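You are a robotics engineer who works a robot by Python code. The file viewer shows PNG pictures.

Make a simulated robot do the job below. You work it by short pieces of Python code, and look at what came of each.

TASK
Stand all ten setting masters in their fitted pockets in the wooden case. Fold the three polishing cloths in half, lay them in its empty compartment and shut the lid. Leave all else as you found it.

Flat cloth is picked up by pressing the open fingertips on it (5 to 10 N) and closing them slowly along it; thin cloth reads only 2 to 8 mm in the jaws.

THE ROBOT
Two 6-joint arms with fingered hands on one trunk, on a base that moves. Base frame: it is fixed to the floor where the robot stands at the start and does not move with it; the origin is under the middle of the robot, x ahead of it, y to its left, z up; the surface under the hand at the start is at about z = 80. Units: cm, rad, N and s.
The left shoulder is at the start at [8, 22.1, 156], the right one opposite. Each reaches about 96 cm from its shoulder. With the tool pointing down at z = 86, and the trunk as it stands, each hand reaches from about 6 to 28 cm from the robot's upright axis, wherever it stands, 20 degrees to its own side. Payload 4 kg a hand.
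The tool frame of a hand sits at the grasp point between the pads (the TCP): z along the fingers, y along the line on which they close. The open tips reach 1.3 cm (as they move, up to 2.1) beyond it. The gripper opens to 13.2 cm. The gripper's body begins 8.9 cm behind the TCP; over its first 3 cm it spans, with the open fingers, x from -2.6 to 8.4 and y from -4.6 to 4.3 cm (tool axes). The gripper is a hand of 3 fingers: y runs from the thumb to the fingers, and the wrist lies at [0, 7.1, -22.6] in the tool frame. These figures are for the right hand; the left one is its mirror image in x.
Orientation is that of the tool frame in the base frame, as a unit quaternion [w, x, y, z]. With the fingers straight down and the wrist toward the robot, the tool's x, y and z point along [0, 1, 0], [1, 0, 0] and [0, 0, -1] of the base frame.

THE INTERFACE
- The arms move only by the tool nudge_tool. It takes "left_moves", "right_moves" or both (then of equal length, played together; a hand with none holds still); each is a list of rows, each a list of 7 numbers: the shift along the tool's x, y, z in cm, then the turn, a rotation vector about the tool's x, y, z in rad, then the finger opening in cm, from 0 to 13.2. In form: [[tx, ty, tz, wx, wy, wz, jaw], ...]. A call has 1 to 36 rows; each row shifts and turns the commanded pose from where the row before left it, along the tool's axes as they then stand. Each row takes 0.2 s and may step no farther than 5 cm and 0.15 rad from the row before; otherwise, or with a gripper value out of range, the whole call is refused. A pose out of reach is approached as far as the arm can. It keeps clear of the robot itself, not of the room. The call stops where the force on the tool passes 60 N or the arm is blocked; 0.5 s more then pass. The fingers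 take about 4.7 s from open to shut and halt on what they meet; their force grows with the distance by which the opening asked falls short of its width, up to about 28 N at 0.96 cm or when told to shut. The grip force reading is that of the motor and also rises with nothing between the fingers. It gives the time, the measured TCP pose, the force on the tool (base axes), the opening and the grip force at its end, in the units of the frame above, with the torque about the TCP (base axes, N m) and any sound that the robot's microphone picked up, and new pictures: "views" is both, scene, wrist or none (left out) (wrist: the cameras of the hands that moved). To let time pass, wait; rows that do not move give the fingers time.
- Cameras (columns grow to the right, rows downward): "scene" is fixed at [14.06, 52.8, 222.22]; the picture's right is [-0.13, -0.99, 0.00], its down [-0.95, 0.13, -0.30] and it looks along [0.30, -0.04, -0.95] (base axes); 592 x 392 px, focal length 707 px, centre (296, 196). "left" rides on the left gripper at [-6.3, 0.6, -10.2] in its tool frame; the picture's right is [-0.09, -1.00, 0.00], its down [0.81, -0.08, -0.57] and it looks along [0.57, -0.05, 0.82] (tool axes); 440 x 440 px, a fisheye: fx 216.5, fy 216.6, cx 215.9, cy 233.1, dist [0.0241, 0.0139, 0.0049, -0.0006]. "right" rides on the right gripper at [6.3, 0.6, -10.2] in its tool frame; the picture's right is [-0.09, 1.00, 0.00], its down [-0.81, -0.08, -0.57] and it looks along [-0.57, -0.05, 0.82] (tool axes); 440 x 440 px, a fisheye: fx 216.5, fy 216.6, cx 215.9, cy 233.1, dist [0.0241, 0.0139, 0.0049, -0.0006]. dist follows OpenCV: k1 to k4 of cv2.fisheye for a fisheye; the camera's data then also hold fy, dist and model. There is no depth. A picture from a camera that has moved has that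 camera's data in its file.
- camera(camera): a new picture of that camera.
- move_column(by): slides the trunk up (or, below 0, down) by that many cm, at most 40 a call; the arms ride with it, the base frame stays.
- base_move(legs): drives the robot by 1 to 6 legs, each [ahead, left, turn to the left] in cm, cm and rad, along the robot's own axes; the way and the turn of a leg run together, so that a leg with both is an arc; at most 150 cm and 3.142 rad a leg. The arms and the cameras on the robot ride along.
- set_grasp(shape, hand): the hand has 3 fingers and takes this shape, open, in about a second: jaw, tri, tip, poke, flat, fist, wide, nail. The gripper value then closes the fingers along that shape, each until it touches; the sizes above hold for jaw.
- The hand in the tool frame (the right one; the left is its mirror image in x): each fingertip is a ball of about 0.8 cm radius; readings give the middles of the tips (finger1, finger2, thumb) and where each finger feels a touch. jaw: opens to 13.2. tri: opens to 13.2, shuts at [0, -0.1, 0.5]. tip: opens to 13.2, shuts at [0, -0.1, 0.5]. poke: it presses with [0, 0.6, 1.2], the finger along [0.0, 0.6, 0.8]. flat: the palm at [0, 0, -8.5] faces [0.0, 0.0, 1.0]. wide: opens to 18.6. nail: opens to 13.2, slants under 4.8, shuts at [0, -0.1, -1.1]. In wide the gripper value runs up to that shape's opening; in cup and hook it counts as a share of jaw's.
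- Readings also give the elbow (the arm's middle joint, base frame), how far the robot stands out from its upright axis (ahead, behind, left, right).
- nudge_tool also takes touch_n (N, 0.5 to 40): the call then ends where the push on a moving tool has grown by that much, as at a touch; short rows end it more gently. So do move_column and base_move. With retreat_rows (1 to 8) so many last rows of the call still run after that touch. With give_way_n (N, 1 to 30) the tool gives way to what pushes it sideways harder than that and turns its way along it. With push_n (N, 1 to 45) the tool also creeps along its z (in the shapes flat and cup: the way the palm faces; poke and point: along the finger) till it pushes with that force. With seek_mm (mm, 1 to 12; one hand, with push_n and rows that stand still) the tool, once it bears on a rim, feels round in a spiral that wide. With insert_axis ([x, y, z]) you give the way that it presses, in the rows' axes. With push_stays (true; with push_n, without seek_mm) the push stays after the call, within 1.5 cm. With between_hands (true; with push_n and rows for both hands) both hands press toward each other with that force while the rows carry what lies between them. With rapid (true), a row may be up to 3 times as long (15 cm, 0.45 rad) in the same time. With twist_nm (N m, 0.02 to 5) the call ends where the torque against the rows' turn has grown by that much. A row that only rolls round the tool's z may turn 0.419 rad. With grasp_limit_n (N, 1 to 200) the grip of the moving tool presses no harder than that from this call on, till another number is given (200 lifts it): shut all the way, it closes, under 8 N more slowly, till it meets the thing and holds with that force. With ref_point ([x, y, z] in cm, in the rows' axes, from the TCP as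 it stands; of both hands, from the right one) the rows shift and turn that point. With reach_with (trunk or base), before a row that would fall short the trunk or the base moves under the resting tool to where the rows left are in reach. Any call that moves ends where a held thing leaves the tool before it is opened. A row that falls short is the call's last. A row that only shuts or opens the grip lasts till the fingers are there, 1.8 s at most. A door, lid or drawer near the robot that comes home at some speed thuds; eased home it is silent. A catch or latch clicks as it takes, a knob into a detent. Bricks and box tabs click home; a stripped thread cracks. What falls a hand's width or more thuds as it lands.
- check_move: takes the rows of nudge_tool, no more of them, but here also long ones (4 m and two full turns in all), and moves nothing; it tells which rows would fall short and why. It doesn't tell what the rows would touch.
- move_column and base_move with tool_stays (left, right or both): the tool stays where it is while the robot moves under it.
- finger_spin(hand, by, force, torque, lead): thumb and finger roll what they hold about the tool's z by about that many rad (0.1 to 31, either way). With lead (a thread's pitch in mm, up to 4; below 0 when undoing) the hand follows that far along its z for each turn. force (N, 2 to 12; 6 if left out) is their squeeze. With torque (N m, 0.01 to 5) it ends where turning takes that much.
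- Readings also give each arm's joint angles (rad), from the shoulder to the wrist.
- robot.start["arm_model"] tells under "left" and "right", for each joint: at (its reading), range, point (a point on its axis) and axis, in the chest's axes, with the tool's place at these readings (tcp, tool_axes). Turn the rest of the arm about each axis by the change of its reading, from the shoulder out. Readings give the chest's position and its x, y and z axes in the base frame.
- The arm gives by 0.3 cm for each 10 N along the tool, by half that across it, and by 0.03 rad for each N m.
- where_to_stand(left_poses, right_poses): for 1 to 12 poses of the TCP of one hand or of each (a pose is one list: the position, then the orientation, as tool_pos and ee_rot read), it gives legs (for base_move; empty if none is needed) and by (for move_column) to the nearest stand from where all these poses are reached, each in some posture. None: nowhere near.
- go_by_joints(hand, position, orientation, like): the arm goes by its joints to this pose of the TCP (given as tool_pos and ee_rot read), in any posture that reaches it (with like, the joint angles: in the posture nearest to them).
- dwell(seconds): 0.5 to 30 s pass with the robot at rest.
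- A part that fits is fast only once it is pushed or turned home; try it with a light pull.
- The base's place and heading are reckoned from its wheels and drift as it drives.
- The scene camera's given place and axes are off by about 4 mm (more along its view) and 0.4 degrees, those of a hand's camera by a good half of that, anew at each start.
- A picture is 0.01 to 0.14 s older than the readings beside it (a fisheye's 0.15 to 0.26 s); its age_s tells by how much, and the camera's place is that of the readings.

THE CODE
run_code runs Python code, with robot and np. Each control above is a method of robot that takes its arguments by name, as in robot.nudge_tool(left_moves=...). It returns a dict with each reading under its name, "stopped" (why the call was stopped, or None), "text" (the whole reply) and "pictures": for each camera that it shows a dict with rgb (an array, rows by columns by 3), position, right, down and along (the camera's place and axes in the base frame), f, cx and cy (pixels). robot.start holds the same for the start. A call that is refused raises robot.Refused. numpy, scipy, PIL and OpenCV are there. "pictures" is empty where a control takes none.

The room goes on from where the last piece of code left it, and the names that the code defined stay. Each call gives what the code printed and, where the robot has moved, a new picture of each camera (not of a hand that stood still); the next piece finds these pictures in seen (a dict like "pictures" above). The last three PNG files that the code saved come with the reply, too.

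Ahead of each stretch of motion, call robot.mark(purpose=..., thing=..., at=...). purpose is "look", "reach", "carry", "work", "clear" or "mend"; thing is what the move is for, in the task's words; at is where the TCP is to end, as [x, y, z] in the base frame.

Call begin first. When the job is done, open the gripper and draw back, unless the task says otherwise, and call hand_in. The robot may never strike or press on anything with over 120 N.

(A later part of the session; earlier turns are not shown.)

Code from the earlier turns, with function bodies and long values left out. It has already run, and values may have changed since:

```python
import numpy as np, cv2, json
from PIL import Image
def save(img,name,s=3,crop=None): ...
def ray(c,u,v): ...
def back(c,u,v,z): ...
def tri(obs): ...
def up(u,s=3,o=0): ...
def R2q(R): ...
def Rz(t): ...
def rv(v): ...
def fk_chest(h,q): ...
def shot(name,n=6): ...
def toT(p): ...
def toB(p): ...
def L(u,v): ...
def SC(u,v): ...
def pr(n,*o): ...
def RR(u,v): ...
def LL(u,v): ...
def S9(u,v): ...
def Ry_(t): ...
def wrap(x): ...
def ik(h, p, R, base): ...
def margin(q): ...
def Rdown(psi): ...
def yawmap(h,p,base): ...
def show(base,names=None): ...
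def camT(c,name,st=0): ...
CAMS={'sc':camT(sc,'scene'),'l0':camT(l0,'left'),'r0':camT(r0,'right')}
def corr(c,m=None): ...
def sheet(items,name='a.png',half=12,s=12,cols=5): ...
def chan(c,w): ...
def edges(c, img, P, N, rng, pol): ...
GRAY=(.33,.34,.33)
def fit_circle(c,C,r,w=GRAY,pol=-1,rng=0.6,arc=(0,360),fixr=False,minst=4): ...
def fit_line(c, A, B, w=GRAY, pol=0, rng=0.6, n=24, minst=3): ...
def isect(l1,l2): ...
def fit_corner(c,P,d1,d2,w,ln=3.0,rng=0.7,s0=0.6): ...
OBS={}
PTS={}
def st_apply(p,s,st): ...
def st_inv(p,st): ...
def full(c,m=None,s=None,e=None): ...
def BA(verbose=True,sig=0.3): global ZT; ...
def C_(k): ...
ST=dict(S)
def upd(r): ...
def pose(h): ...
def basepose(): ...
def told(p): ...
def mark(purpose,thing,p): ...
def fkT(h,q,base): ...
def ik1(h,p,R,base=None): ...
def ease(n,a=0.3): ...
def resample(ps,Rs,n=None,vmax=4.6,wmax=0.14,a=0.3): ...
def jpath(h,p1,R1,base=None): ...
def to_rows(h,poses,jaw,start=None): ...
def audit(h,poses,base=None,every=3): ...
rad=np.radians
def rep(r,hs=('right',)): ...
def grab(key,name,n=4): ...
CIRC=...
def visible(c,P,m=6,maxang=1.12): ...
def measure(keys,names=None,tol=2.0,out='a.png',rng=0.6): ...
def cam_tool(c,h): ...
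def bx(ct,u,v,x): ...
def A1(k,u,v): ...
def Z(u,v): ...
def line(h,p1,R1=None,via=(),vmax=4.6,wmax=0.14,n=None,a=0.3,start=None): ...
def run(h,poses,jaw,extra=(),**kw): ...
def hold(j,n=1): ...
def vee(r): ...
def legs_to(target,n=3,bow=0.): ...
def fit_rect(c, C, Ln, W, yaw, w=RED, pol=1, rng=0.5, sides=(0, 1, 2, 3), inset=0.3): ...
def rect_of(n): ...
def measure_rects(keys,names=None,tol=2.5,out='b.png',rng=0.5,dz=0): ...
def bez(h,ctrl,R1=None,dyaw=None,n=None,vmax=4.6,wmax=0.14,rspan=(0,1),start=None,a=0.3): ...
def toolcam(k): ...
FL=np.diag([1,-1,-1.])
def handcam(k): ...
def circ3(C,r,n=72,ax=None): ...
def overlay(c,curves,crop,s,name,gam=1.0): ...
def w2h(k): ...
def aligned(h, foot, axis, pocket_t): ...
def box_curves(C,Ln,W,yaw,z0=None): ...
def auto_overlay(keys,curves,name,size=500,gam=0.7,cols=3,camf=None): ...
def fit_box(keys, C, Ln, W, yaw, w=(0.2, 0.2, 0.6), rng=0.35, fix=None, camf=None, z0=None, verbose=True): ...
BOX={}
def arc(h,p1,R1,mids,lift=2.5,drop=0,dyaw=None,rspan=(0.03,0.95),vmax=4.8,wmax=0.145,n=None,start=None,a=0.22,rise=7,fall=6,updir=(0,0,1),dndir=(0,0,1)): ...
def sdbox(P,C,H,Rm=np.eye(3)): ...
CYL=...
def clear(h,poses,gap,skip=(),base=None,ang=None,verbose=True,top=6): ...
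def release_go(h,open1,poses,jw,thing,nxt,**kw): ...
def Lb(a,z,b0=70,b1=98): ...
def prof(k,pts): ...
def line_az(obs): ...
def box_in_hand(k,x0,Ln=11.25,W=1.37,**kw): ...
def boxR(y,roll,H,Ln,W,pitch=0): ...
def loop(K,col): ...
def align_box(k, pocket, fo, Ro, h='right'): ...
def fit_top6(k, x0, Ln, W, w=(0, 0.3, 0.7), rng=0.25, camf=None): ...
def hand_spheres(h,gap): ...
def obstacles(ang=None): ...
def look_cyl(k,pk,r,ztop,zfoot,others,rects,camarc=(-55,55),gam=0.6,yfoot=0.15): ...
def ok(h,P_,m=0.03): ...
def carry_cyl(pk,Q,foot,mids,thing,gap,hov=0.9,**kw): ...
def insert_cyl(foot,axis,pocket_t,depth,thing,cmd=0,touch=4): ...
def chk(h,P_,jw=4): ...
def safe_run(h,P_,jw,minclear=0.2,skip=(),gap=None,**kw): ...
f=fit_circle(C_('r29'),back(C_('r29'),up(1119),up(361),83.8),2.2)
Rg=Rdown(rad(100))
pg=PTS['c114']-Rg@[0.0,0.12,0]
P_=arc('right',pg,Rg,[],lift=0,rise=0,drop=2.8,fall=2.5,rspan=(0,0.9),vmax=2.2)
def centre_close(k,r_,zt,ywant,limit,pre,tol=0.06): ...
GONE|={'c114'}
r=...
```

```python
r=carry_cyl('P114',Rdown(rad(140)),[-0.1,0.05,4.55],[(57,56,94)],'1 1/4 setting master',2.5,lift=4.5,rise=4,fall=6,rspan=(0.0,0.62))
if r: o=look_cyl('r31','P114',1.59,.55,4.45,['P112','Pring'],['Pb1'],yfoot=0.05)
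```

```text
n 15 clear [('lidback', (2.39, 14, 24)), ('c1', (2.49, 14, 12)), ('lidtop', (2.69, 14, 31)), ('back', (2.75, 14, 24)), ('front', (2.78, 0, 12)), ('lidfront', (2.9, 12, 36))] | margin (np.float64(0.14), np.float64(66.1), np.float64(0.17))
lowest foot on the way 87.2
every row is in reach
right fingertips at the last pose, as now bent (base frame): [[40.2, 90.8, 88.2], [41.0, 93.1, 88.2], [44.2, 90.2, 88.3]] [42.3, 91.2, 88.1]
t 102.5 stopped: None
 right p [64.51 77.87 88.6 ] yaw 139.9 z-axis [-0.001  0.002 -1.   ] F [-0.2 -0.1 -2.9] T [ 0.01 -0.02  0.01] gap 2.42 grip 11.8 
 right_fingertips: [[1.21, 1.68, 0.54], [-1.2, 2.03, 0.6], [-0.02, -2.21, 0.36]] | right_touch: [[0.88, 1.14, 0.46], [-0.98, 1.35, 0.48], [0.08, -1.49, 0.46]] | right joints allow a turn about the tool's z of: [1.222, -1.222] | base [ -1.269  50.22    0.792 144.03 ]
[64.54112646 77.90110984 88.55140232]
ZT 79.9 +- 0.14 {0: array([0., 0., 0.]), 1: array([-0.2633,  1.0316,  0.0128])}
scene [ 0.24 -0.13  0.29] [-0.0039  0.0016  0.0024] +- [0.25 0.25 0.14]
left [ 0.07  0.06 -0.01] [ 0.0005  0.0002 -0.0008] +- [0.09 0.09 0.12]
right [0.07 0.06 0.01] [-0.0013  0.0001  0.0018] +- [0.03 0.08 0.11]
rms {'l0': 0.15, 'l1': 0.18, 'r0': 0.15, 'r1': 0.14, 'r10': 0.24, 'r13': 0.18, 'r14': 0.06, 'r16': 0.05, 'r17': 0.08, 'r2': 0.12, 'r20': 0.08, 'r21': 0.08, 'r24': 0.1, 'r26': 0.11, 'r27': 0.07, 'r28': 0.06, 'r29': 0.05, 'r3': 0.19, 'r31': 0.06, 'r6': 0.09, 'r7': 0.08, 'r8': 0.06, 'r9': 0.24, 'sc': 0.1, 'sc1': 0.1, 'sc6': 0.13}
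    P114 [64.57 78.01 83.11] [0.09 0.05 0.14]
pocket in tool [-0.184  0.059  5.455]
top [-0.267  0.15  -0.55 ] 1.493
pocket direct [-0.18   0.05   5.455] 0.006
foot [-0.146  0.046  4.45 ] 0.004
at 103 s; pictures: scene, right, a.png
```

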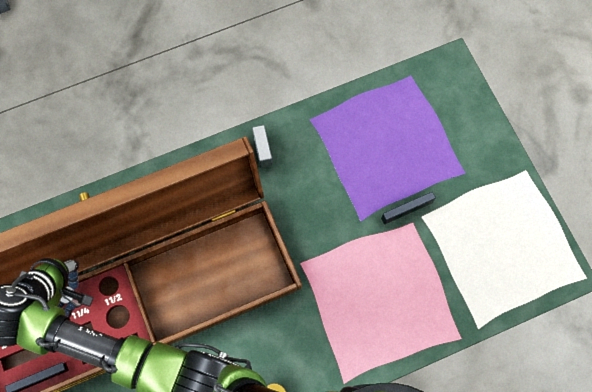

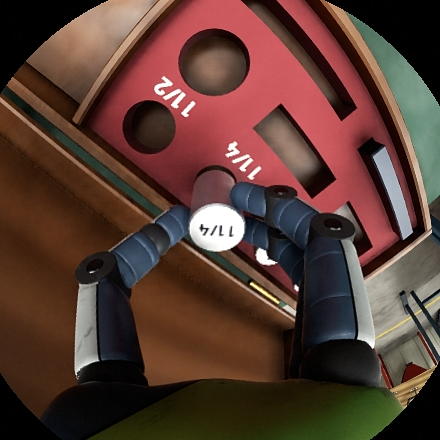

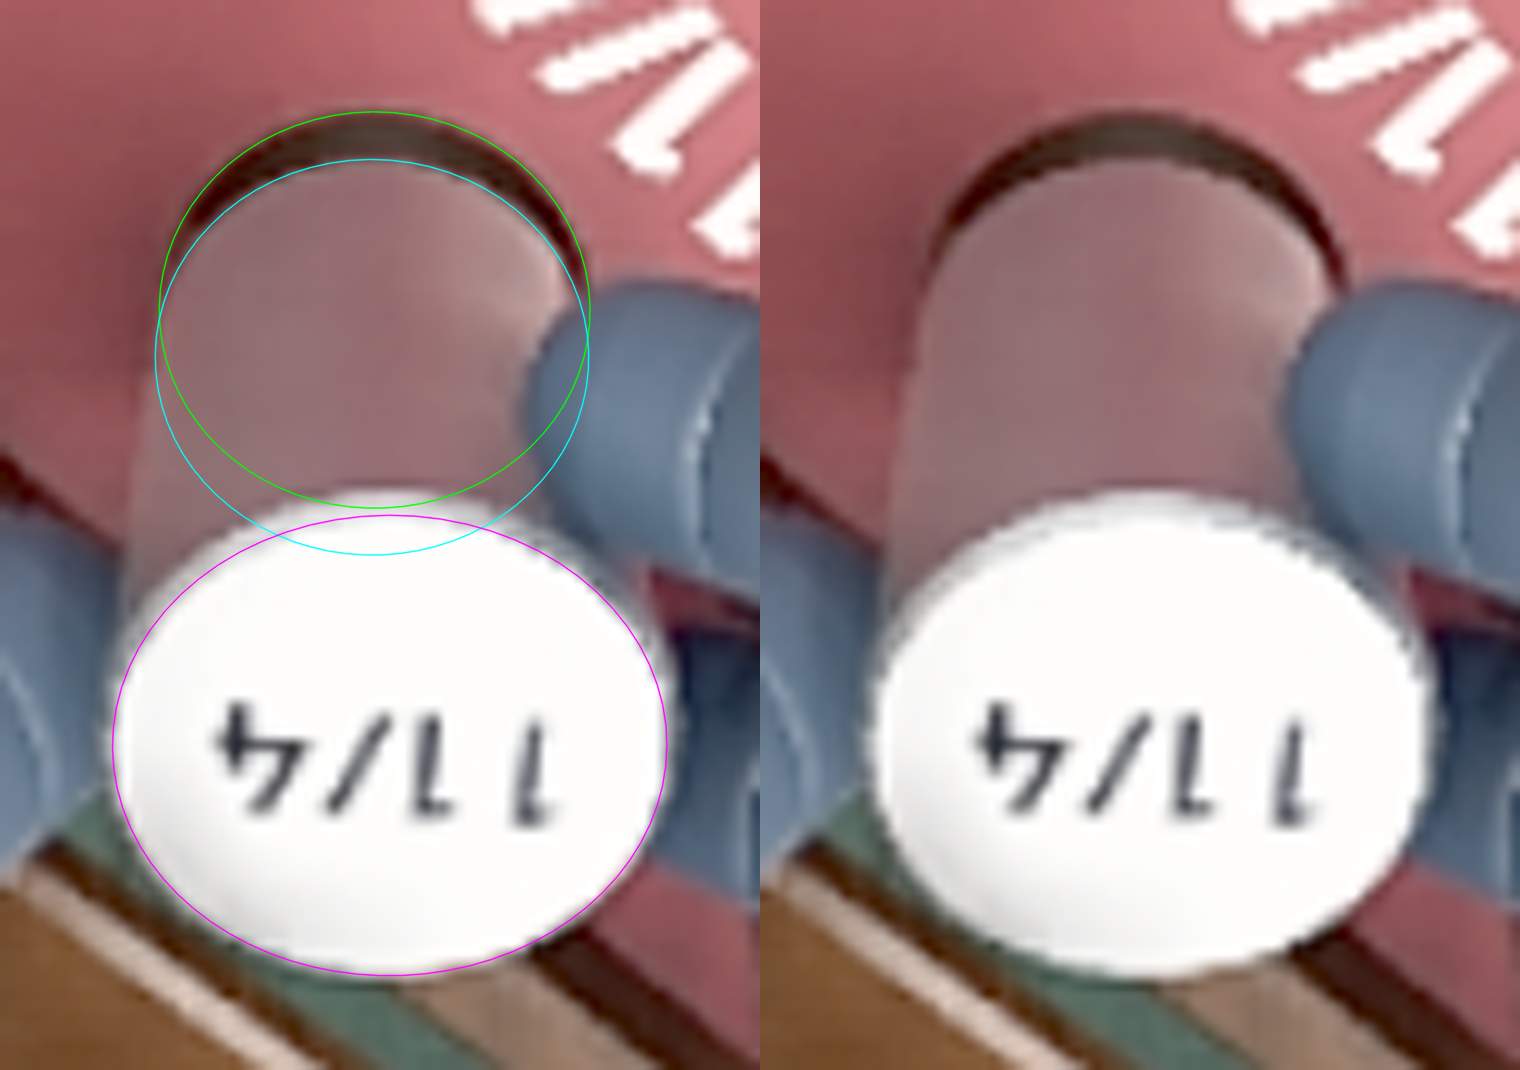

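```python
r=insert_cyl([-0.146,0.046,4.55],[0.03,-0.08,5],[-0.182,0.055,5.455],1.8,'1 1/4 setting master')
CYL['ring']=(*PTS['ring'][:2],2.23,83.9); CYL['c114']=(64.57,78.01,1.59,86.2)
Rg=Rdown(rad(160)); pg=PTS['ring']-Rg@[0,0.06,0]; pg[2]=87.6
P_=arc('right',pg,Rg,[(48,68,96)],lift=2.5,rise=5,fall=6,rspan=(0.1,0.7),vmax=4); jw=np.r_[[3.2]*3,[6.0]*(len(P_)-3)]
clear('right',P_,jw); print(chk('right',P_))
```

```text
t 105.0 stopped: None
 right p [64.6  77.89 86.02] yaw 139.9 z-axis [-0.006  0.013 -1.   ] F [-0.1 -0.1 -2.8] T [ 0.01 -0.01  0.02] gap 2.42 grip 11.6 
 right_fingertips: [[1.21, 1.68, 0.54], [-1.2, 2.03, 0.6], [0.02, -2.13, 0.41]] | right_touch: [[0.85, 1.2, 0.5], [-1.04, 1.39, 0.54], [0.06, -1.47, 0.44]] | right joints allow a turn about the tool's z of: [0.873, -1.222] | base [ -1.267  50.221   0.792 144.03 ]
[64.56154475 77.84106296 85.89302256]
n 16 clear [('c114', (0.13, 0, 24)), ('back', (1.21, 0, 24)), ('lidback', (1.38, 0, 24)), ('c1', (1.78, 0, 12)), ('lidtop', (2.29, 0, 31)), ('insert', (2.63, 0, 24))] | margin (np.float64(0.21), np.float64(66.7), np.float64(0.2))
every row is in reach
at 105 s; pictures: scene, right
```

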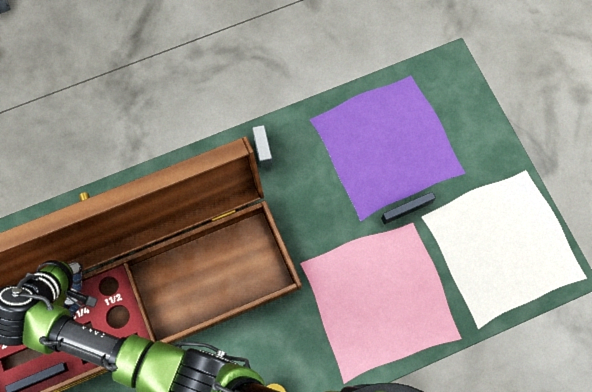

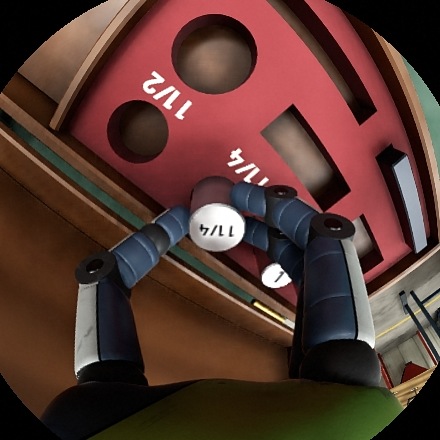

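```python
GONE|={'P114'}
r=release_go('right',3.2,P_,jw,'1 1/4 setting master','ring setting master')
grab('r32','right'); CIRC['ring']=(2.22,(.5,.5,0),-1); measure(['r32'],['ring','piNL'],tol=4,out=None); BA(['ring'])
save(CAMS['r32']['rgb'],'c.png',3)
```

```text
t 106.2 stopped: None
 right p [64.59 77.95 86.04] yaw 139.9 z-axis [-0.004  0.013 -1.   ] F [-0.1  0.   0.4] T [-0.01 -0.02  0.  ] gap 3.1 grip 0.0 
 left_mean force: [-1.05, 0.21, -0.55] | right_mean force: [-0.13, -0.12, -0.99] | right_fingertips: [[1.25, 2.34, 0.47], [-1.2, 2.37, 0.64], [0.01, -2.45, 0.38]] | right joints allow a turn about the tool's z of: [0.873, -1.222] | base [ -1.267  50.221   0.792 144.03 ]
t 110.0 stopped: None
 right p [32.49 49.09 87.71] yaw 159.9 z-axis [-0.002  0.004 -1.   ] F [ 0.1 -0.   0.1] T [0.01 0.02 0.01] gap 5.92 grip 0.1 
 right_fingertips: [[1.16, 3.81, 0.49], [-1.22, 3.77, 0.56], [-0.04, -3.82, 0.41]] | right joints allow a turn about the tool's z of: [0.698, -0.698] | base [ -1.257  50.218   0.792 144.04 ]
ZT 79.89 +- 0.14 {0: array([0., 0., 0.]), 1: array([-0.259 ,  1.0315,  0.0127])}
scene [ 0.21 -0.11  0.3 ] [-0.0038  0.0018  0.0025] +- [0.25 0.25 0.14]
left [ 0.09  0.06 -0.  ] [ 0.0006 -0.0002 -0.0009] +- [0.08 0.09 0.12]
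right [0.07 0.06 0.01] [-0.0012  0.0001  0.002 ] +- [0.03 0.08 0.11]
rms {'l0': 0.15, 'l1': 0.18, 'r0': 0.15, 'r1': 0.15, 'r10': 0.24, 'r13': 0.18, 'r14': 0.07, 'r16': 0.05, 'r17': 0.08, 'r2': 0.12, 'r20': 0.08, 'r21': 0.08, 'r24': 0.1, 'r26': 0.1, 'r27': 0.07, 'r28': 0.06, 'r29': 0.06, 'r3': 0.19, 'r31': 0.06, 'r32': 0.03, 'r6': 0.09, 'r7': 0.08, 'r8': 0.06, 'r9': 0.24, 'sc': 0.1, 'sc1': 0.1, 'sc6': 0.13}
    ring [32.33 49.33 83.82] [0.08 0.08 0.16]
at 110 s; pictures: scene, right, c.png
```

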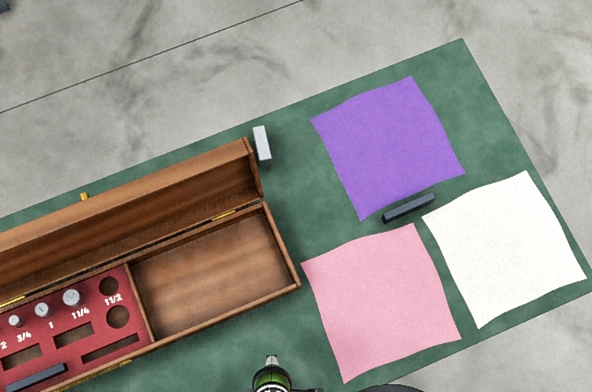

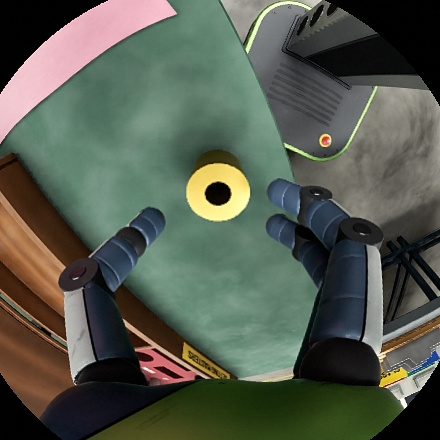

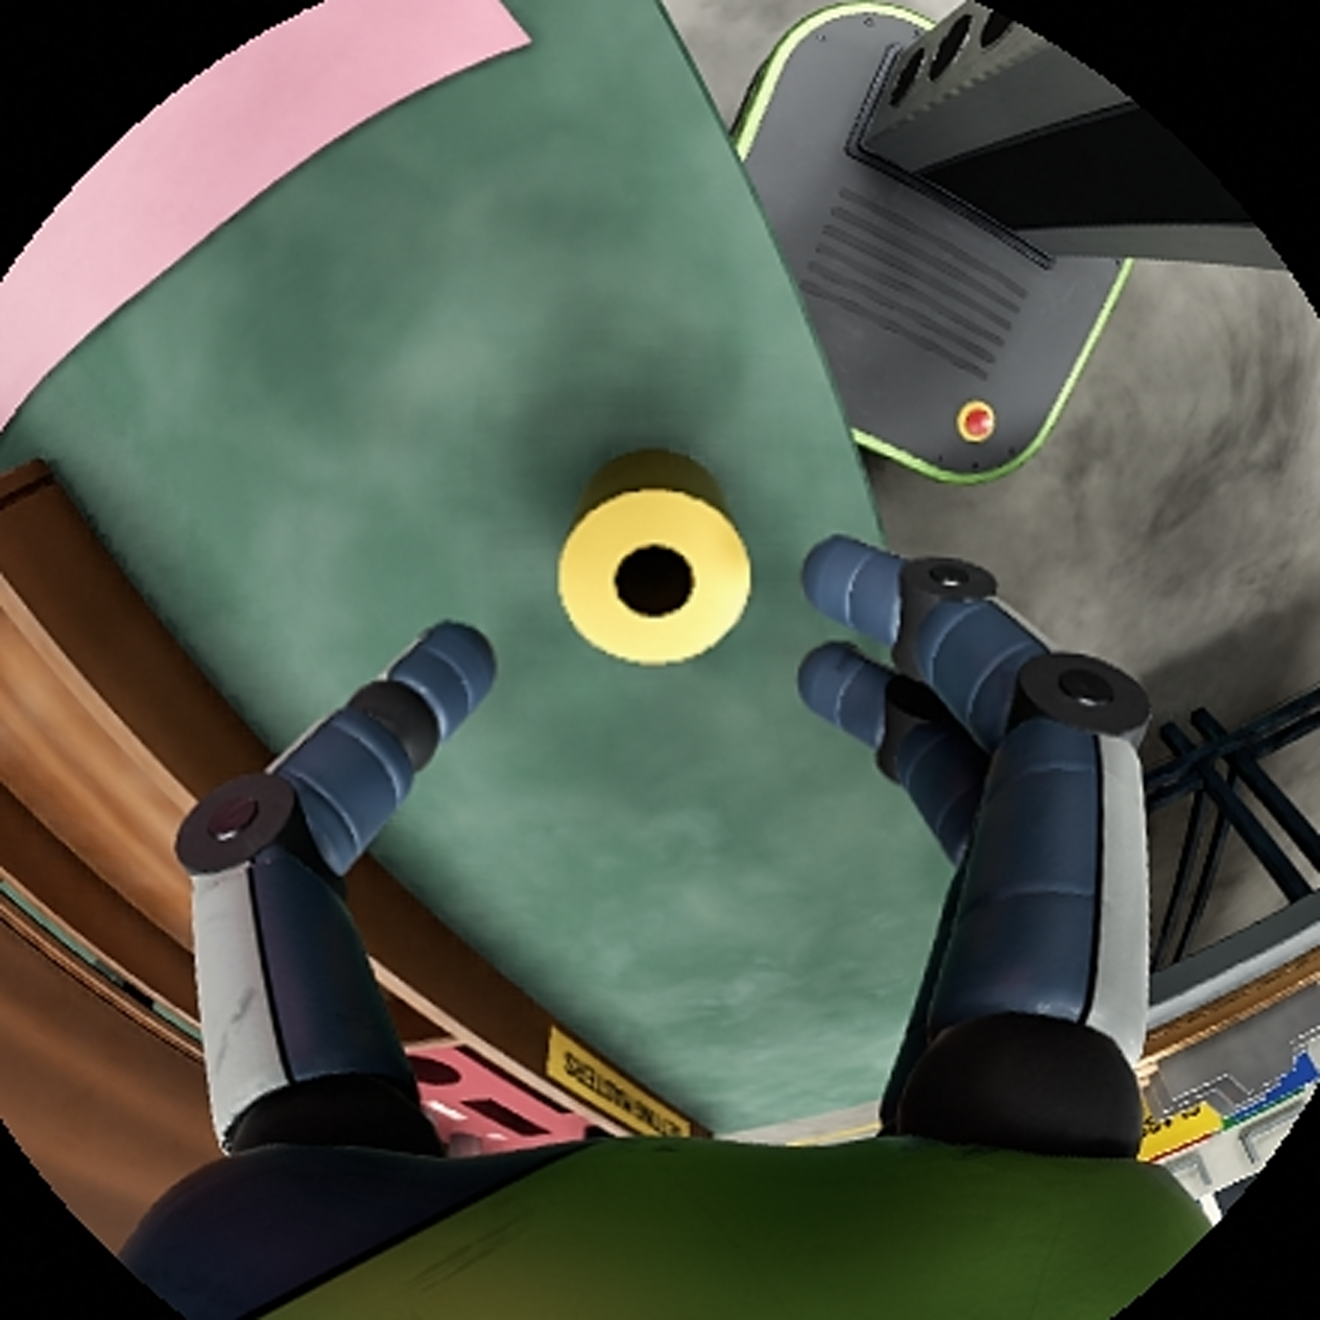

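```python
Rg=Rdown(rad(160)); pg=PTS['ring']-Rg@[0.0,0.05,0]; pg[2]=PTS['ring'][2]-0.38
mark('reach','ring setting master',pg)
P_=line('right',pg,Rg,vmax=1.8); print(chk('right',P_))
r=run('right',P_,np.linspace(5.9,5.2,len(P_)),extra=hold(5.2,1)+hold(0,2),grasp_limit_n=16); print(pg)
grab('r33','right'); hc=handcam('r33'); f=fit_circle(hc,[0,-.1,.38],2.22,(.5,.5,0),-1,0.35); print((FL@f['C']).round(3),f['r'],f['mad'])
f=fit_circle(hc,[0,-.1,.38],.9,(.5,.5,0),1,0.35); print('bore',(FL@f['C']).round(3),f['r'],f['mad'])
```

```text
every row is in reach
t 112.6 stopped: None
 right p [32.37 49.2  83.43] yaw 160.4 z-axis [-0.004 -0.    -1.   ] F [ 0.6 -0.8  0.4] T [0.06 0.02 0.  ] gap 3.9 grip 16.1 
 left_mean force: [-1.05, 0.14, -0.46] | right_mean force: [0.09, 0.0, 0.34] | right_fingertips: [[1.23, 2.55, 0.48], [-1.19, 2.56, 0.46], [-0.01, -2.78, 0.28]] | right_touch: [[0.77, 2.05, 0.5], [-0.81, 2.08, 0.48], [-0.1, -2.2, 0.29]] | right joints allow a turn about the tool's z of: [0.873, -0.698] | base [ -1.253  50.219   0.792 144.04 ]
[32.37226275 49.31209927 83.44464635]
[-0.199  0.105 -0.38 ] 2.29086535418934 0.007891438243000426
bore [-0.181  0.107 -0.38 ] 0.9314489344797675 0.00635202133037871
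at 113 s; pictures: scene, right
```

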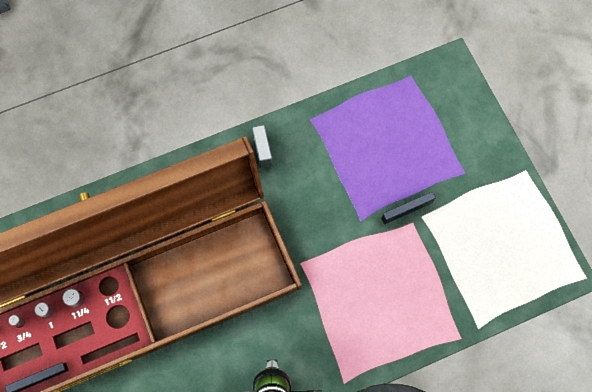

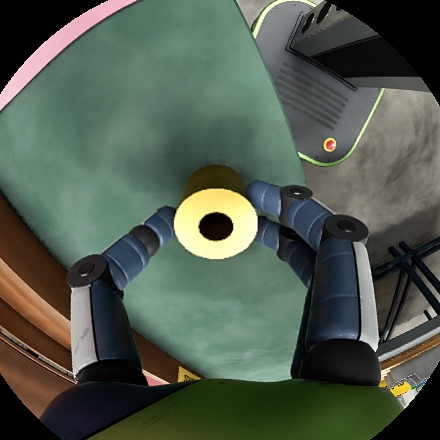

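```python
CYL.pop('ring'); GONE|={'ring'}
r=carry_cyl('Pring',Rdown(rad(172)),[-0.1,0.04,3.5],[(44,62,93)],'ring setting master',3.9,lift=3,rise=4,fall=6,rspan=(0.1,0.8),vmax=4.2)
if r: o=look_cyl('r34','Pring',2.25,.5,3.48,['P112'],['Pp1'],yfoot=0.05)
save(CAMS['r34']['rgb'],'c.png',3)
```

```text
n 13 clear [('insert', (3.12, 12, 0)), ('div', (3.3, 12, 0)), ('table', (3.33, 0, 24)), ('front', (4.52, 12, 0)), ('c114', (5.41, 12, 25)), ('back', (6.0, 12, 24))] | margin (np.float64(0.25), np.float64(56.1), np.float64(0.14))
lowest foot on the way 86.7
every row is in reach
right fingertips at the last pose, as now bent (base frame): [[35.4, 81.9, 87.0], [35.1, 84.3, 87.0], [40.6, 83.8, 87.2]] [37.8, 83.4, 87.0]
t 115.7 stopped: None
 right p [58.21 71.52 87.45] yaw 171.9 z-axis [-0.003  0.001 -1.   ] F [-0.3 -0.  -3.9] T [-0.   -0.04  0.  ] gap 3.8 grip 16.2 
 right_fingertips: [[1.23, 2.55, 0.48], [-1.19, 2.56, 0.46], [0.03, -2.77, 0.43]] | right_touch: [[0.76, 2.16, 0.58], [-0.91, 2.1, 0.53], [-0.08, -2.14, 0.38]] | right joints allow a turn about the tool's z of: [1.222, -0.698] | base [ -1.263  50.222   0.792 144.03 ]
[58.2078224  71.52195656 87.502897  ]
ZT 79.9 +- 0.14 {0: array([0., 0., 0.]), 1: array([-0.2579,  1.0349,  0.0127])}
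scene [ 0.25 -0.12  0.3 ] [-0.0038  0.0015  0.0025] +- [0.25 0.25 0.14]
left [ 0.09  0.06 -0.  ] [ 0.0006 -0.0001 -0.0009] +- [0.08 0.09 0.12]
right [0.07 0.07 0.01] [-0.0011 -0.0001  0.0018] +- [0.03 0.08 0.11]
rms {'l0': 0.15, 'l1': 0.18, 'r0': 0.14, 'r1': 0.14, 'r10': 0.25, 'r13': 0.19, 'r14': 0.06, 'r16': 0.05, 'r17': 0.08, 'r2': 0.12, 'r20': 0.08, 'r21': 0.08, 'r24': 0.1, 'r26': 0.11, 'r27': 0.08, 'r28': 0.07, 'r29': 0.06, 'r3': 0.19, 'r31': 0.08, 'r32': 0.04, 'r34': 0.4, 'r6': 0.09, 'r7': 0.08, 'r8': 0.06, 'r9': 0.24, 'sc': 0.1, 'sc1': 0.1, 'sc6': 0.14}
   Pring [58.18 71.62 83.1 ] [0.08 0.05 0.14]
pocket in tool [-0.077  0.047  4.411]
top [-0.105  0.132 -0.5  ] 2.247
pocket direct [-0.034  0.069  4.411] 0.006
foot [-0.074  0.092  3.48 ] 0.005
at 116 s; pictures: scene, right, a.png, c.png
```

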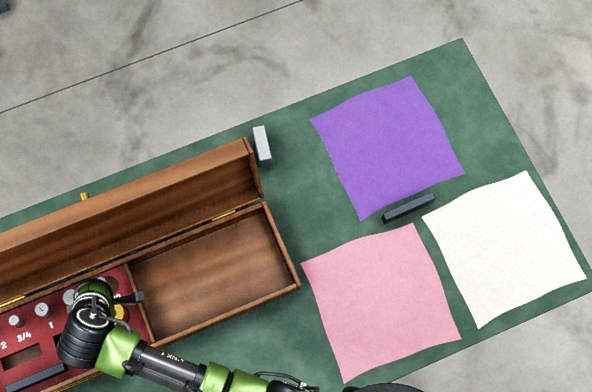

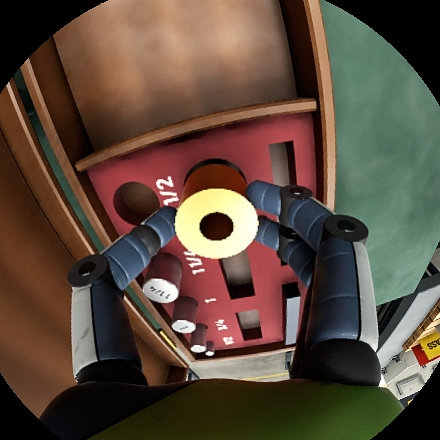

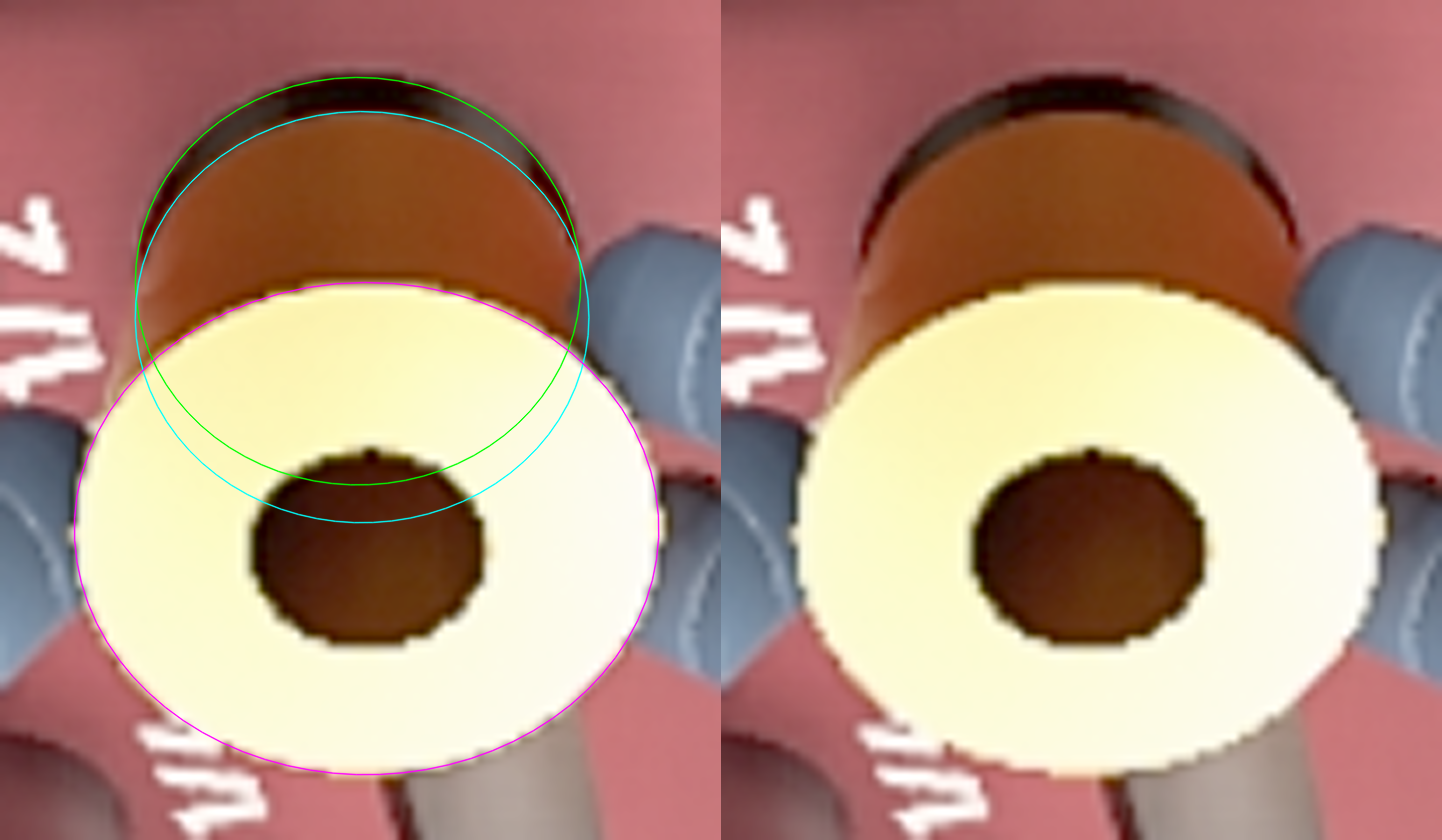

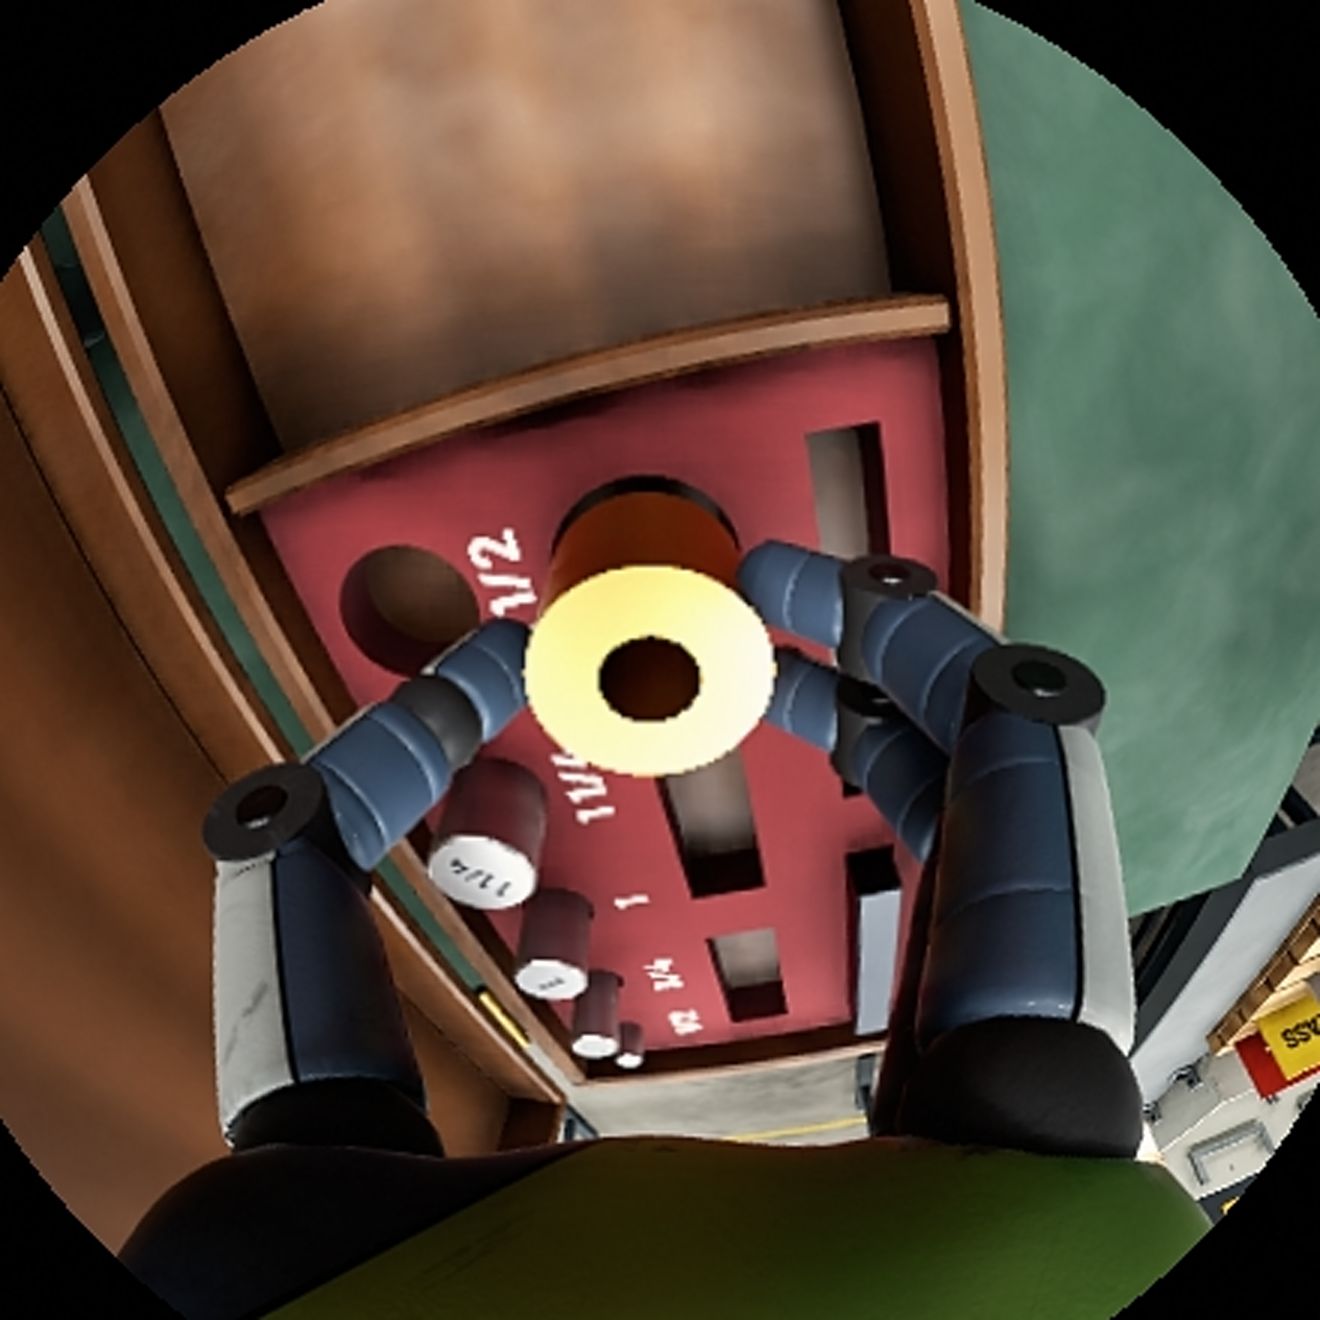

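```python
for k in [k for k in OBS if k[1]=='r34' and k[0].startswith('Pp1')]: OBS.pop(k)
r=insert_cyl([-0.074,0.092,3.48],[0.02,-0.04,4],[-0.045,0.062,4.411],1.85,'ring setting master')
Image.fromarray(np.hstack([cv2.resize((255*(CAMS[k]['rgb'][y0:y0+70,x0:x0+50]/255.)**0.55).astype(np.uint8),None,fx=10,fy=10,interpolation=cv2.INTER_CUBIC) for k,x0,y0 in(('r17',360,290),('r18',360,310),('r34',0,65))])).save('a.png')
```

```text
t 118.1 stopped: None
 right p [58.27 71.52 84.75] yaw 171.9 z-axis [-0.009  0.003 -1.   ] F [ 0.1  0.1 -4. ] T [-0.    0.02  0.01] gap 3.8 grip 15.8 
 right_fingertips: [[1.23, 2.55, 0.48], [-1.19, 2.56, 0.46], [0.03, -2.77, 0.43]] | right_touch: [[0.76, 2.19, 0.48], [-0.82, 2.1, 0.49], [-0.05, -2.2, 0.4]] | right joints allow a turn about the tool's z of: [1.396, -0.698] | base [ -1.262  50.226   0.792 144.03 ]
[58.25477421 71.4678502  84.66769267]
at 118 s; pictures: scene, right, a.png
```

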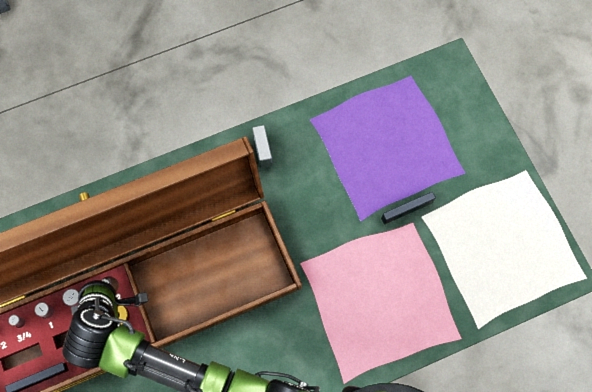

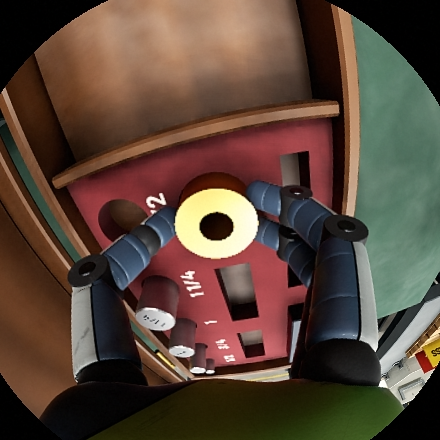

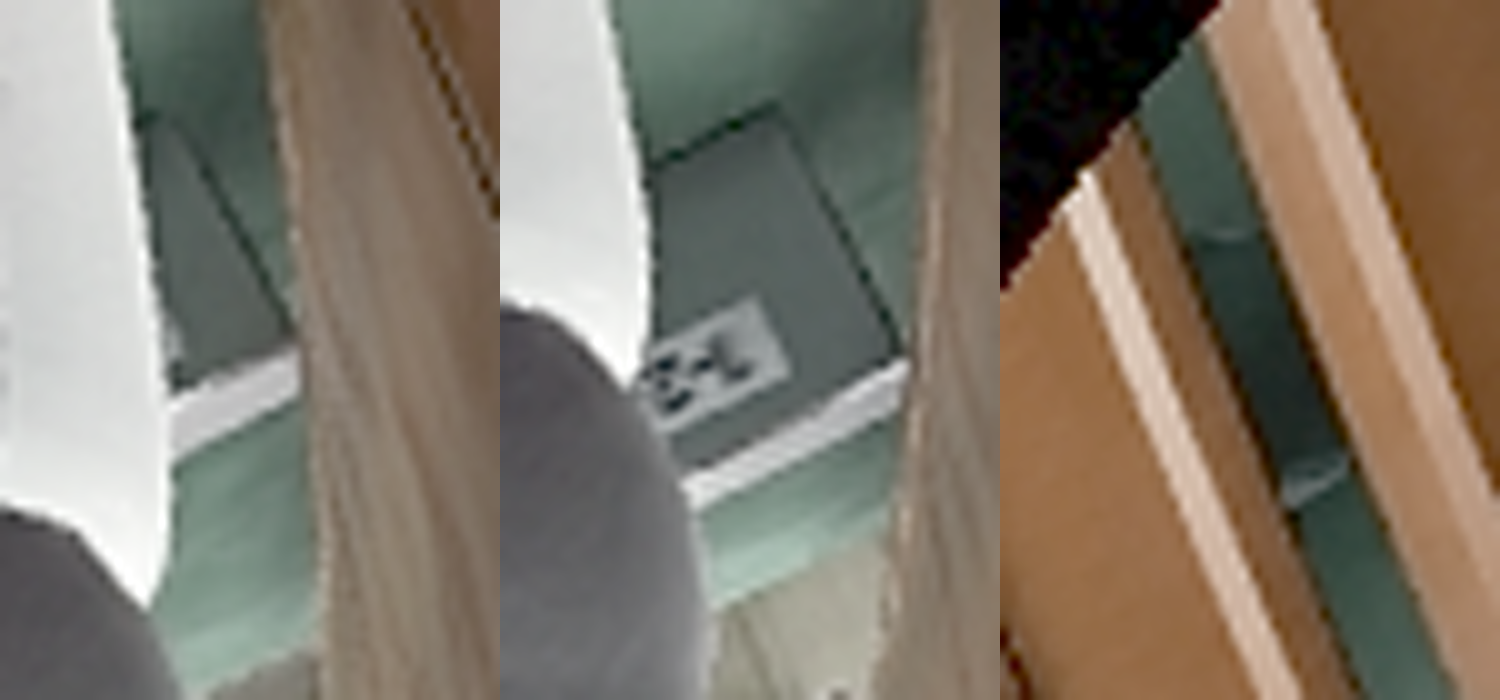

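```python
def M17(u,v): return (C_('r17'),up(u,10,360),up(v,10,290))
def M18(u,v): return (C_('r18'),up(u-500,10,360),up(v,10,310))
print('near-bottom corner',tri([M17(168,112),M18(778,100)]),back(*M17(168,112),79.95).round(2),back(*M18(778,100),79.95).round(2))
print('top right edge',[back(*x,85.0).round(2) for x in(M17(170,402),M17(297,352),M18(680,484),M18(905,358))])
print('top left edge',[back(*x,85.0).round(2) for x in(M17(172,462),M17(298,397),M18(695,512),M18(905,398))])
print('bottom edge',back(*M18(650,168),79.95).round(2))
c=C_('r34')
for u,v in((1225,235),(1315,480)):
    d=ray(c,up(u-1000,10,0),up(v,10,65)); o=c['position']; print((o+d*(72.3-o[0])/d[0]).round(2))
BOX['blk2']=np.array([76.1,58.9,85.0,7.62,2.54,0.])
def Rt(psi,tilt_dir=0,tilt=0):  # wrist leans toward tilt_dir (table angle)
    ax=np.array([-np.sin(rad(tilt_dir)),np.cos(rad(tilt_dir)),0]); return rv(ax*rad(tilt))@Rdown(rad(psi))
for bb in[(-1.26,50.2,.792,138),(7,50.2,.792,148),(9,50.2,.792,151),(11,52,.792,153)]:
    print('base',bb)
    for t in(15,20,25,30):
        print(' blk2 tilt',t,end=' '); clear('right',[(np.array([76.4,58.9,z]),Rt(270,0,t)) for z in(84.4,90)],3.5,base=bb,skip=('blk2','table'),top=3)
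    for n,p,R in[('bar1',(55.9,9.5,83.3),Rt(1)),('Pp1',(53,75,85.7),Rt(0)),('Pp1hi',(53,75,91),Rt(0)),('mid',(52,42,92),Rt(0)),('blk',(80,32,84.4),Rt(259.5)),('Pb2',(58.2,91.2,85.6),Rt(0)),('Pb2hi',(58.2,91.2,92),Rt(0)),('Pb1',(58.2,80.7,85.6),Rt(0,90,20)),('c112',(79.3,40.3,84.5),Rt(275,0,8)),('P112',(64.6,71.3,85.8),Rt(228))]:
        s=ik1('right',np.array(p),R,bb); print('   ',n,None if s is None else (np.delete(s[0],2).round(2),round(margin(s[0]),2),round(s[3],1),s[1].round(0)))
```

```text
near-bottom corner (array([72.26, 58.65, 79.63]), array([0.06, 0.06])) [72.41 57.98 79.95] [72.32 57.74 79.95]
top right edge [array([74.75, 57.21, 85.  ]), array([72.47, 58.  , 85.  ]), array([76.38, 57.61, 85.  ]), array([72.57, 56.81, 85.  ])]
top left edge [array([74.95, 60.1 , 85.  ]), array([72.53, 60.15, 85.  ]), array([76.26, 60.03, 85.  ]), array([72.51, 59.37, 85.  ])]
bottom edge [74.72 57.7  79.95]
[72.3  57.99 80.73]
[72.3  60.48 80.78]
base (-1.26, 50.2, 0.792, 138)
 blk2 tilt 15 n 2 clear [('lidtop', (0.07, 0, 47)), ('lidfront', (0.07, 0, 47)), ('lidback', (2.42, 0, 12))] | margin (np.float64(0.32), np.float64(70.7), np.float64(0.25))
 blk2 tilt 20 n 2 clear [('lidtop', (1.42, 1, 12)), ('lidfront', (2.16, 1, 42)), ('lidback', (2.39, 0, 12))] | margin None
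 blk2 tilt 25 n 2 clear [('lidtop', (1.4, 1, 12)), ('lidback', (2.37, 0, 12)), ('lidfront', (3.31, 1, 42))] | margin None
 blk2 tilt 30 n 2 clear [('lidtop', (1.39, 1, 12)), ('lidback', (2.36, 0, 12)), ('lidfront', (4.45, 1, 42))] | margin None
    bar1 (array([ 1.42,  0.41,  1.3 , -0.51, -2.23, -0.85]), np.float64(-0.22), np.float64(61.8), array([ 35.,  30., 105.]))
    Pp1 (array([ 0.08,  0.41,  1.36,  0.57, -2.25,  0.97]), np.float64(-0.24), np.float64(60.6), array([ 34.,  53., 105.]))
    Pp1hi (array([ 0.08,  0.44,  1.47,  0.64, -2.37,  1.08]), np.float64(-0.36), np.float64(58.2), array([ 35.,  53., 106.]))
    mid (array([ 0.75,  0.09,  1.99,  0.07, -2.78,  0.1 ]), np.float64(-0.77), np.float64(45.5), array([ 27.,  41., 101.]))
    blk (array([ 1.05,  0.67,  0.88,  0.7 , -1.61,  1.51]), np.float64(0.4), np.float64(68.1), array([ 46.,  34., 111.]))
    Pb2 None
    Pb2hi (array([-0.05,  1.06,  0.37,  0.53, -1.89,  0.89]), np.float64(0.12), np.float64(71.9), array([ 43.,  66., 123.]))
    Pb1 None
    c112 (array([ 0.91,  0.82,  0.62,  0.67, -1.7 ,  1.42]), np.float64(0.31), np.float64(70.6), array([ 50.,  37., 115.]))
    P112 (array([ 0.22,  0.26,  1.58,  0.18, -1.17,  2.86]), np.float64(0.14), np.float64(55.8), array([ 31.,  48., 103.]))
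base (7, 50.2, 0.792, 148)
 blk2 tilt 15 n 2 clear [('lidtop', (0.44, 0, 47)), ('lidfront', (0.44, 0, 47)), ('lidback', (2.42, 0, 12))] | margin (np.float64(0.4), np.float64(69.1), np.float64(0.26))
 blk2 tilt 20 n 2 clear [('lidtop', (1.42, 1, 12)), ('lidfront', (1.71, 0, 47)), ('lidback', (2.39, 0, 12))] | margin (np.float64(0.38), np.float64(70.9), np.float64(0.34))
 blk2 tilt 25 n 2 clear [('lidtop', (1.4, 1, 12)), ('lidback', (2.37, 0, 12)), ('lidfront', (3.31, 1, 42))] | margin None
 blk2 tilt 30 n 2 clear [('lidtop', (1.39, 1, 12)), ('lidback', (2.36, 0, 12)), ('lidfront', (4.45, 1, 42))] | margin None
    bar1 (array([ 1.52,  0.24,  1.25, -0.5 , -1.99, -0.83]), np.float64(0.02), np.float64(62.6), array([ 38.,  32., 112.]))
    Pp1 (array([-0.04,  0.24,  1.31,  0.55, -2.01,  0.95]), np.float64(0.0), np.float64(61.5), array([ 37.,  50., 113.]))
    Pp1hi (array([-0.04,  0.23,  1.48,  0.6 , -2.14,  1.05]), np.float64(-0.13), np.float64(58.2), array([ 37.,  50., 112.]))
    mid (array([ 0.74, -0.2 ,  1.99,  0.05, -2.49,  0.08]), np.float64(-0.49), np.float64(45.4), array([ 25.,  40., 110.]))
    blk (array([ 1.09,  0.43,  0.99,  0.69, -1.53,  1.39]), np.float64(0.48), np.float64(66.7), array([ 47.,  35., 116.]))
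    Pb2 None
    Pb2hi (array([-0.15,  0.82,  0.54,  0.56, -1.78,  0.94]), np.float64(0.22), np.float64(71.1), array([ 46.,  65., 125.]))
    Pb1 None
    c112 (array([ 0.92,  0.54,  0.81,  0.66, -1.65,  1.35]), np.float64(0.36), np.float64(68.8), array([ 51.,  37., 118.]))
    P112 (array([ 0.11,  0.06,  1.54,  0.13, -0.92,  2.95]), np.float64(0.06), np.float64(56.7), array([ 33.,  44., 111.]))
base (9, 50.2, 0.792, 151)
 blk2 tilt 15 n 2 clear [('lidtop', (0.73, 0, 47)), ('lidfront', (0.73, 0, 47)), ('lidback', (2.42, 0, 12))] | margin (np.float64(0.45), np.float64(69.5), np.float64(0.29))
 blk2 tilt 20 n 2 clear [('lidtop', (1.42, 1, 12)), ('lidfront', (2.02, 0, 47)), ('lidback', (2.39, 0, 12))] | margin (np.float64(0.43), np.float64(71.3), np.float64(0.39))
 blk2 tilt 25 n 2 clear [('lidtop', (1.4, 1, 12)), ('lidback', (2.37, 0, 12)), ('lidfront', (3.31, 1, 42))] | margin None
 blk2 tilt 30 n 2 clear [('lidtop', (1.39, 1, 12)), ('lidback', (2.36, 0, 12)), ('lidfront', (4.45, 1, 42))] | margin None
    bar1 (array([ 1.55,  0.21,  1.19, -0.5 , -1.9 , -0.82]), np.float64(0.1), np.float64(63.6), array([ 39.,  32., 115.]))
    Pp1 (array([-0.07,  0.22,  1.26,  0.55, -1.92,  0.93]), np.float64(0.09), np.float64(62.5), array([ 38.,  49., 115.]))
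    Pp1hi (array([-0.07,  0.2 ,  1.44,  0.58, -2.06,  1.03]), np.float64(-0.05), np.float64(59.0), array([ 38.,  49., 115.]))
    mid (array([ 0.74, -0.25,  1.96,  0.05, -2.4 ,  0.08]), np.float64(-0.39), np.float64(46.4), array([ 25.,  40., 114.]))
    blk (array([ 1.1 ,  0.4 ,  0.96,  0.69, -1.48,  1.34]), np.float64(0.52), np.float64(67.2), array([ 48.,  35., 118.]))
    Pb2 None
    Pb2hi (array([-0.18,  0.82,  0.45,  0.56, -1.69,  0.92]), np.float64(0.32), np.float64(71.6), array([ 47.,  65., 128.]))
    Pb1 None
    c112 (array([ 0.93,  0.5 ,  0.78,  0.66, -1.6 ,  1.31]), np.float64(0.41), np.float64(69.2), array([ 52.,  38., 120.]))
    P112 (array([ 0.08,  0.03,  1.49,  0.11, -0.83,  2.98]), np.float64(0.03), np.float64(57.8), array([ 34.,  44., 114.]))
base (11, 52, 0.792, 153)
 blk2 tilt 15 n 2 clear [('lidtop', (0.81, 0, 47)), ('lidfront', (0.81, 0, 47)), ('lidback', (2.42, 0, 12))] | margin (np.float64(0.45), np.float64(69.1), np.float64(0.29))
 blk2 tilt 20 n 2 clear [('lidtop', (1.42, 1, 12)), ('lidfront', (2.03, 0, 47)), ('lidback', (2.39, 0, 12))] | margin (np.float64(0.42), np.float64(70.8), np.float64(0.36))
 blk2 tilt 25 n 2 clear [('lidtop', (1.4, 1, 12)), ('lidback', (2.37, 0, 12)), ('lidfront', (3.31, 1, 42))] | margin None
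 blk2 tilt 30 n 2 clear [('lidtop', (1.39, 1, 12)), ('lidback', (2.36, 0, 12)), ('lidfront', (4.45, 1, 42))] | margin None
    bar1 (array([ 1.61,  0.23,  1.11, -0.51, -1.82, -0.84]), np.float64(0.19), np.float64(65.0), array([ 41.,  33., 117.]))
    Pp1 (array([-0.08,  0.15,  1.28,  0.54, -1.88,  0.92]), np.float64(0.12), np.float64(62.0), array([ 39.,  49., 117.]))
    Pp1hi (array([-0.08,  0.13,  1.47,  0.58, -2.02,  1.01]), np.float64(-0.01), np.float64(58.3), array([ 38.,  49., 116.]))
    mid (array([ 0.8 , -0.31,  1.94, -0.01, -2.33, -0.01]), np.float64(-0.32), np.float64(46.8), array([ 25.,  42., 116.]))
    blk (array([ 1.15,  0.38,  0.93,  0.69, -1.47,  1.27]), np.float64(0.53), np.float64(67.5), array([ 49.,  36., 120.]))
    Pb2 None
    Pb2hi (array([-0.19,  0.68,  0.64,  0.57, -1.73,  0.96]), np.float64(0.27), np.float64(70.4), array([ 47.,  64., 126.]))
    Pb1 None
    c112 (array([ 0.97,  0.46,  0.78,  0.65, -1.59,  1.25]), np.float64(0.42), np.float64(69.2), array([ 52.,  39., 121.]))
    P112 (array([ 0.08, -0.03,  1.5 ,  0.11, -0.78,  2.97]), np.float64(0.04), np.float64(57.6), array([ 34.,  44., 115.]))
at 118 s; pictures: none, as the robot has not moved
```

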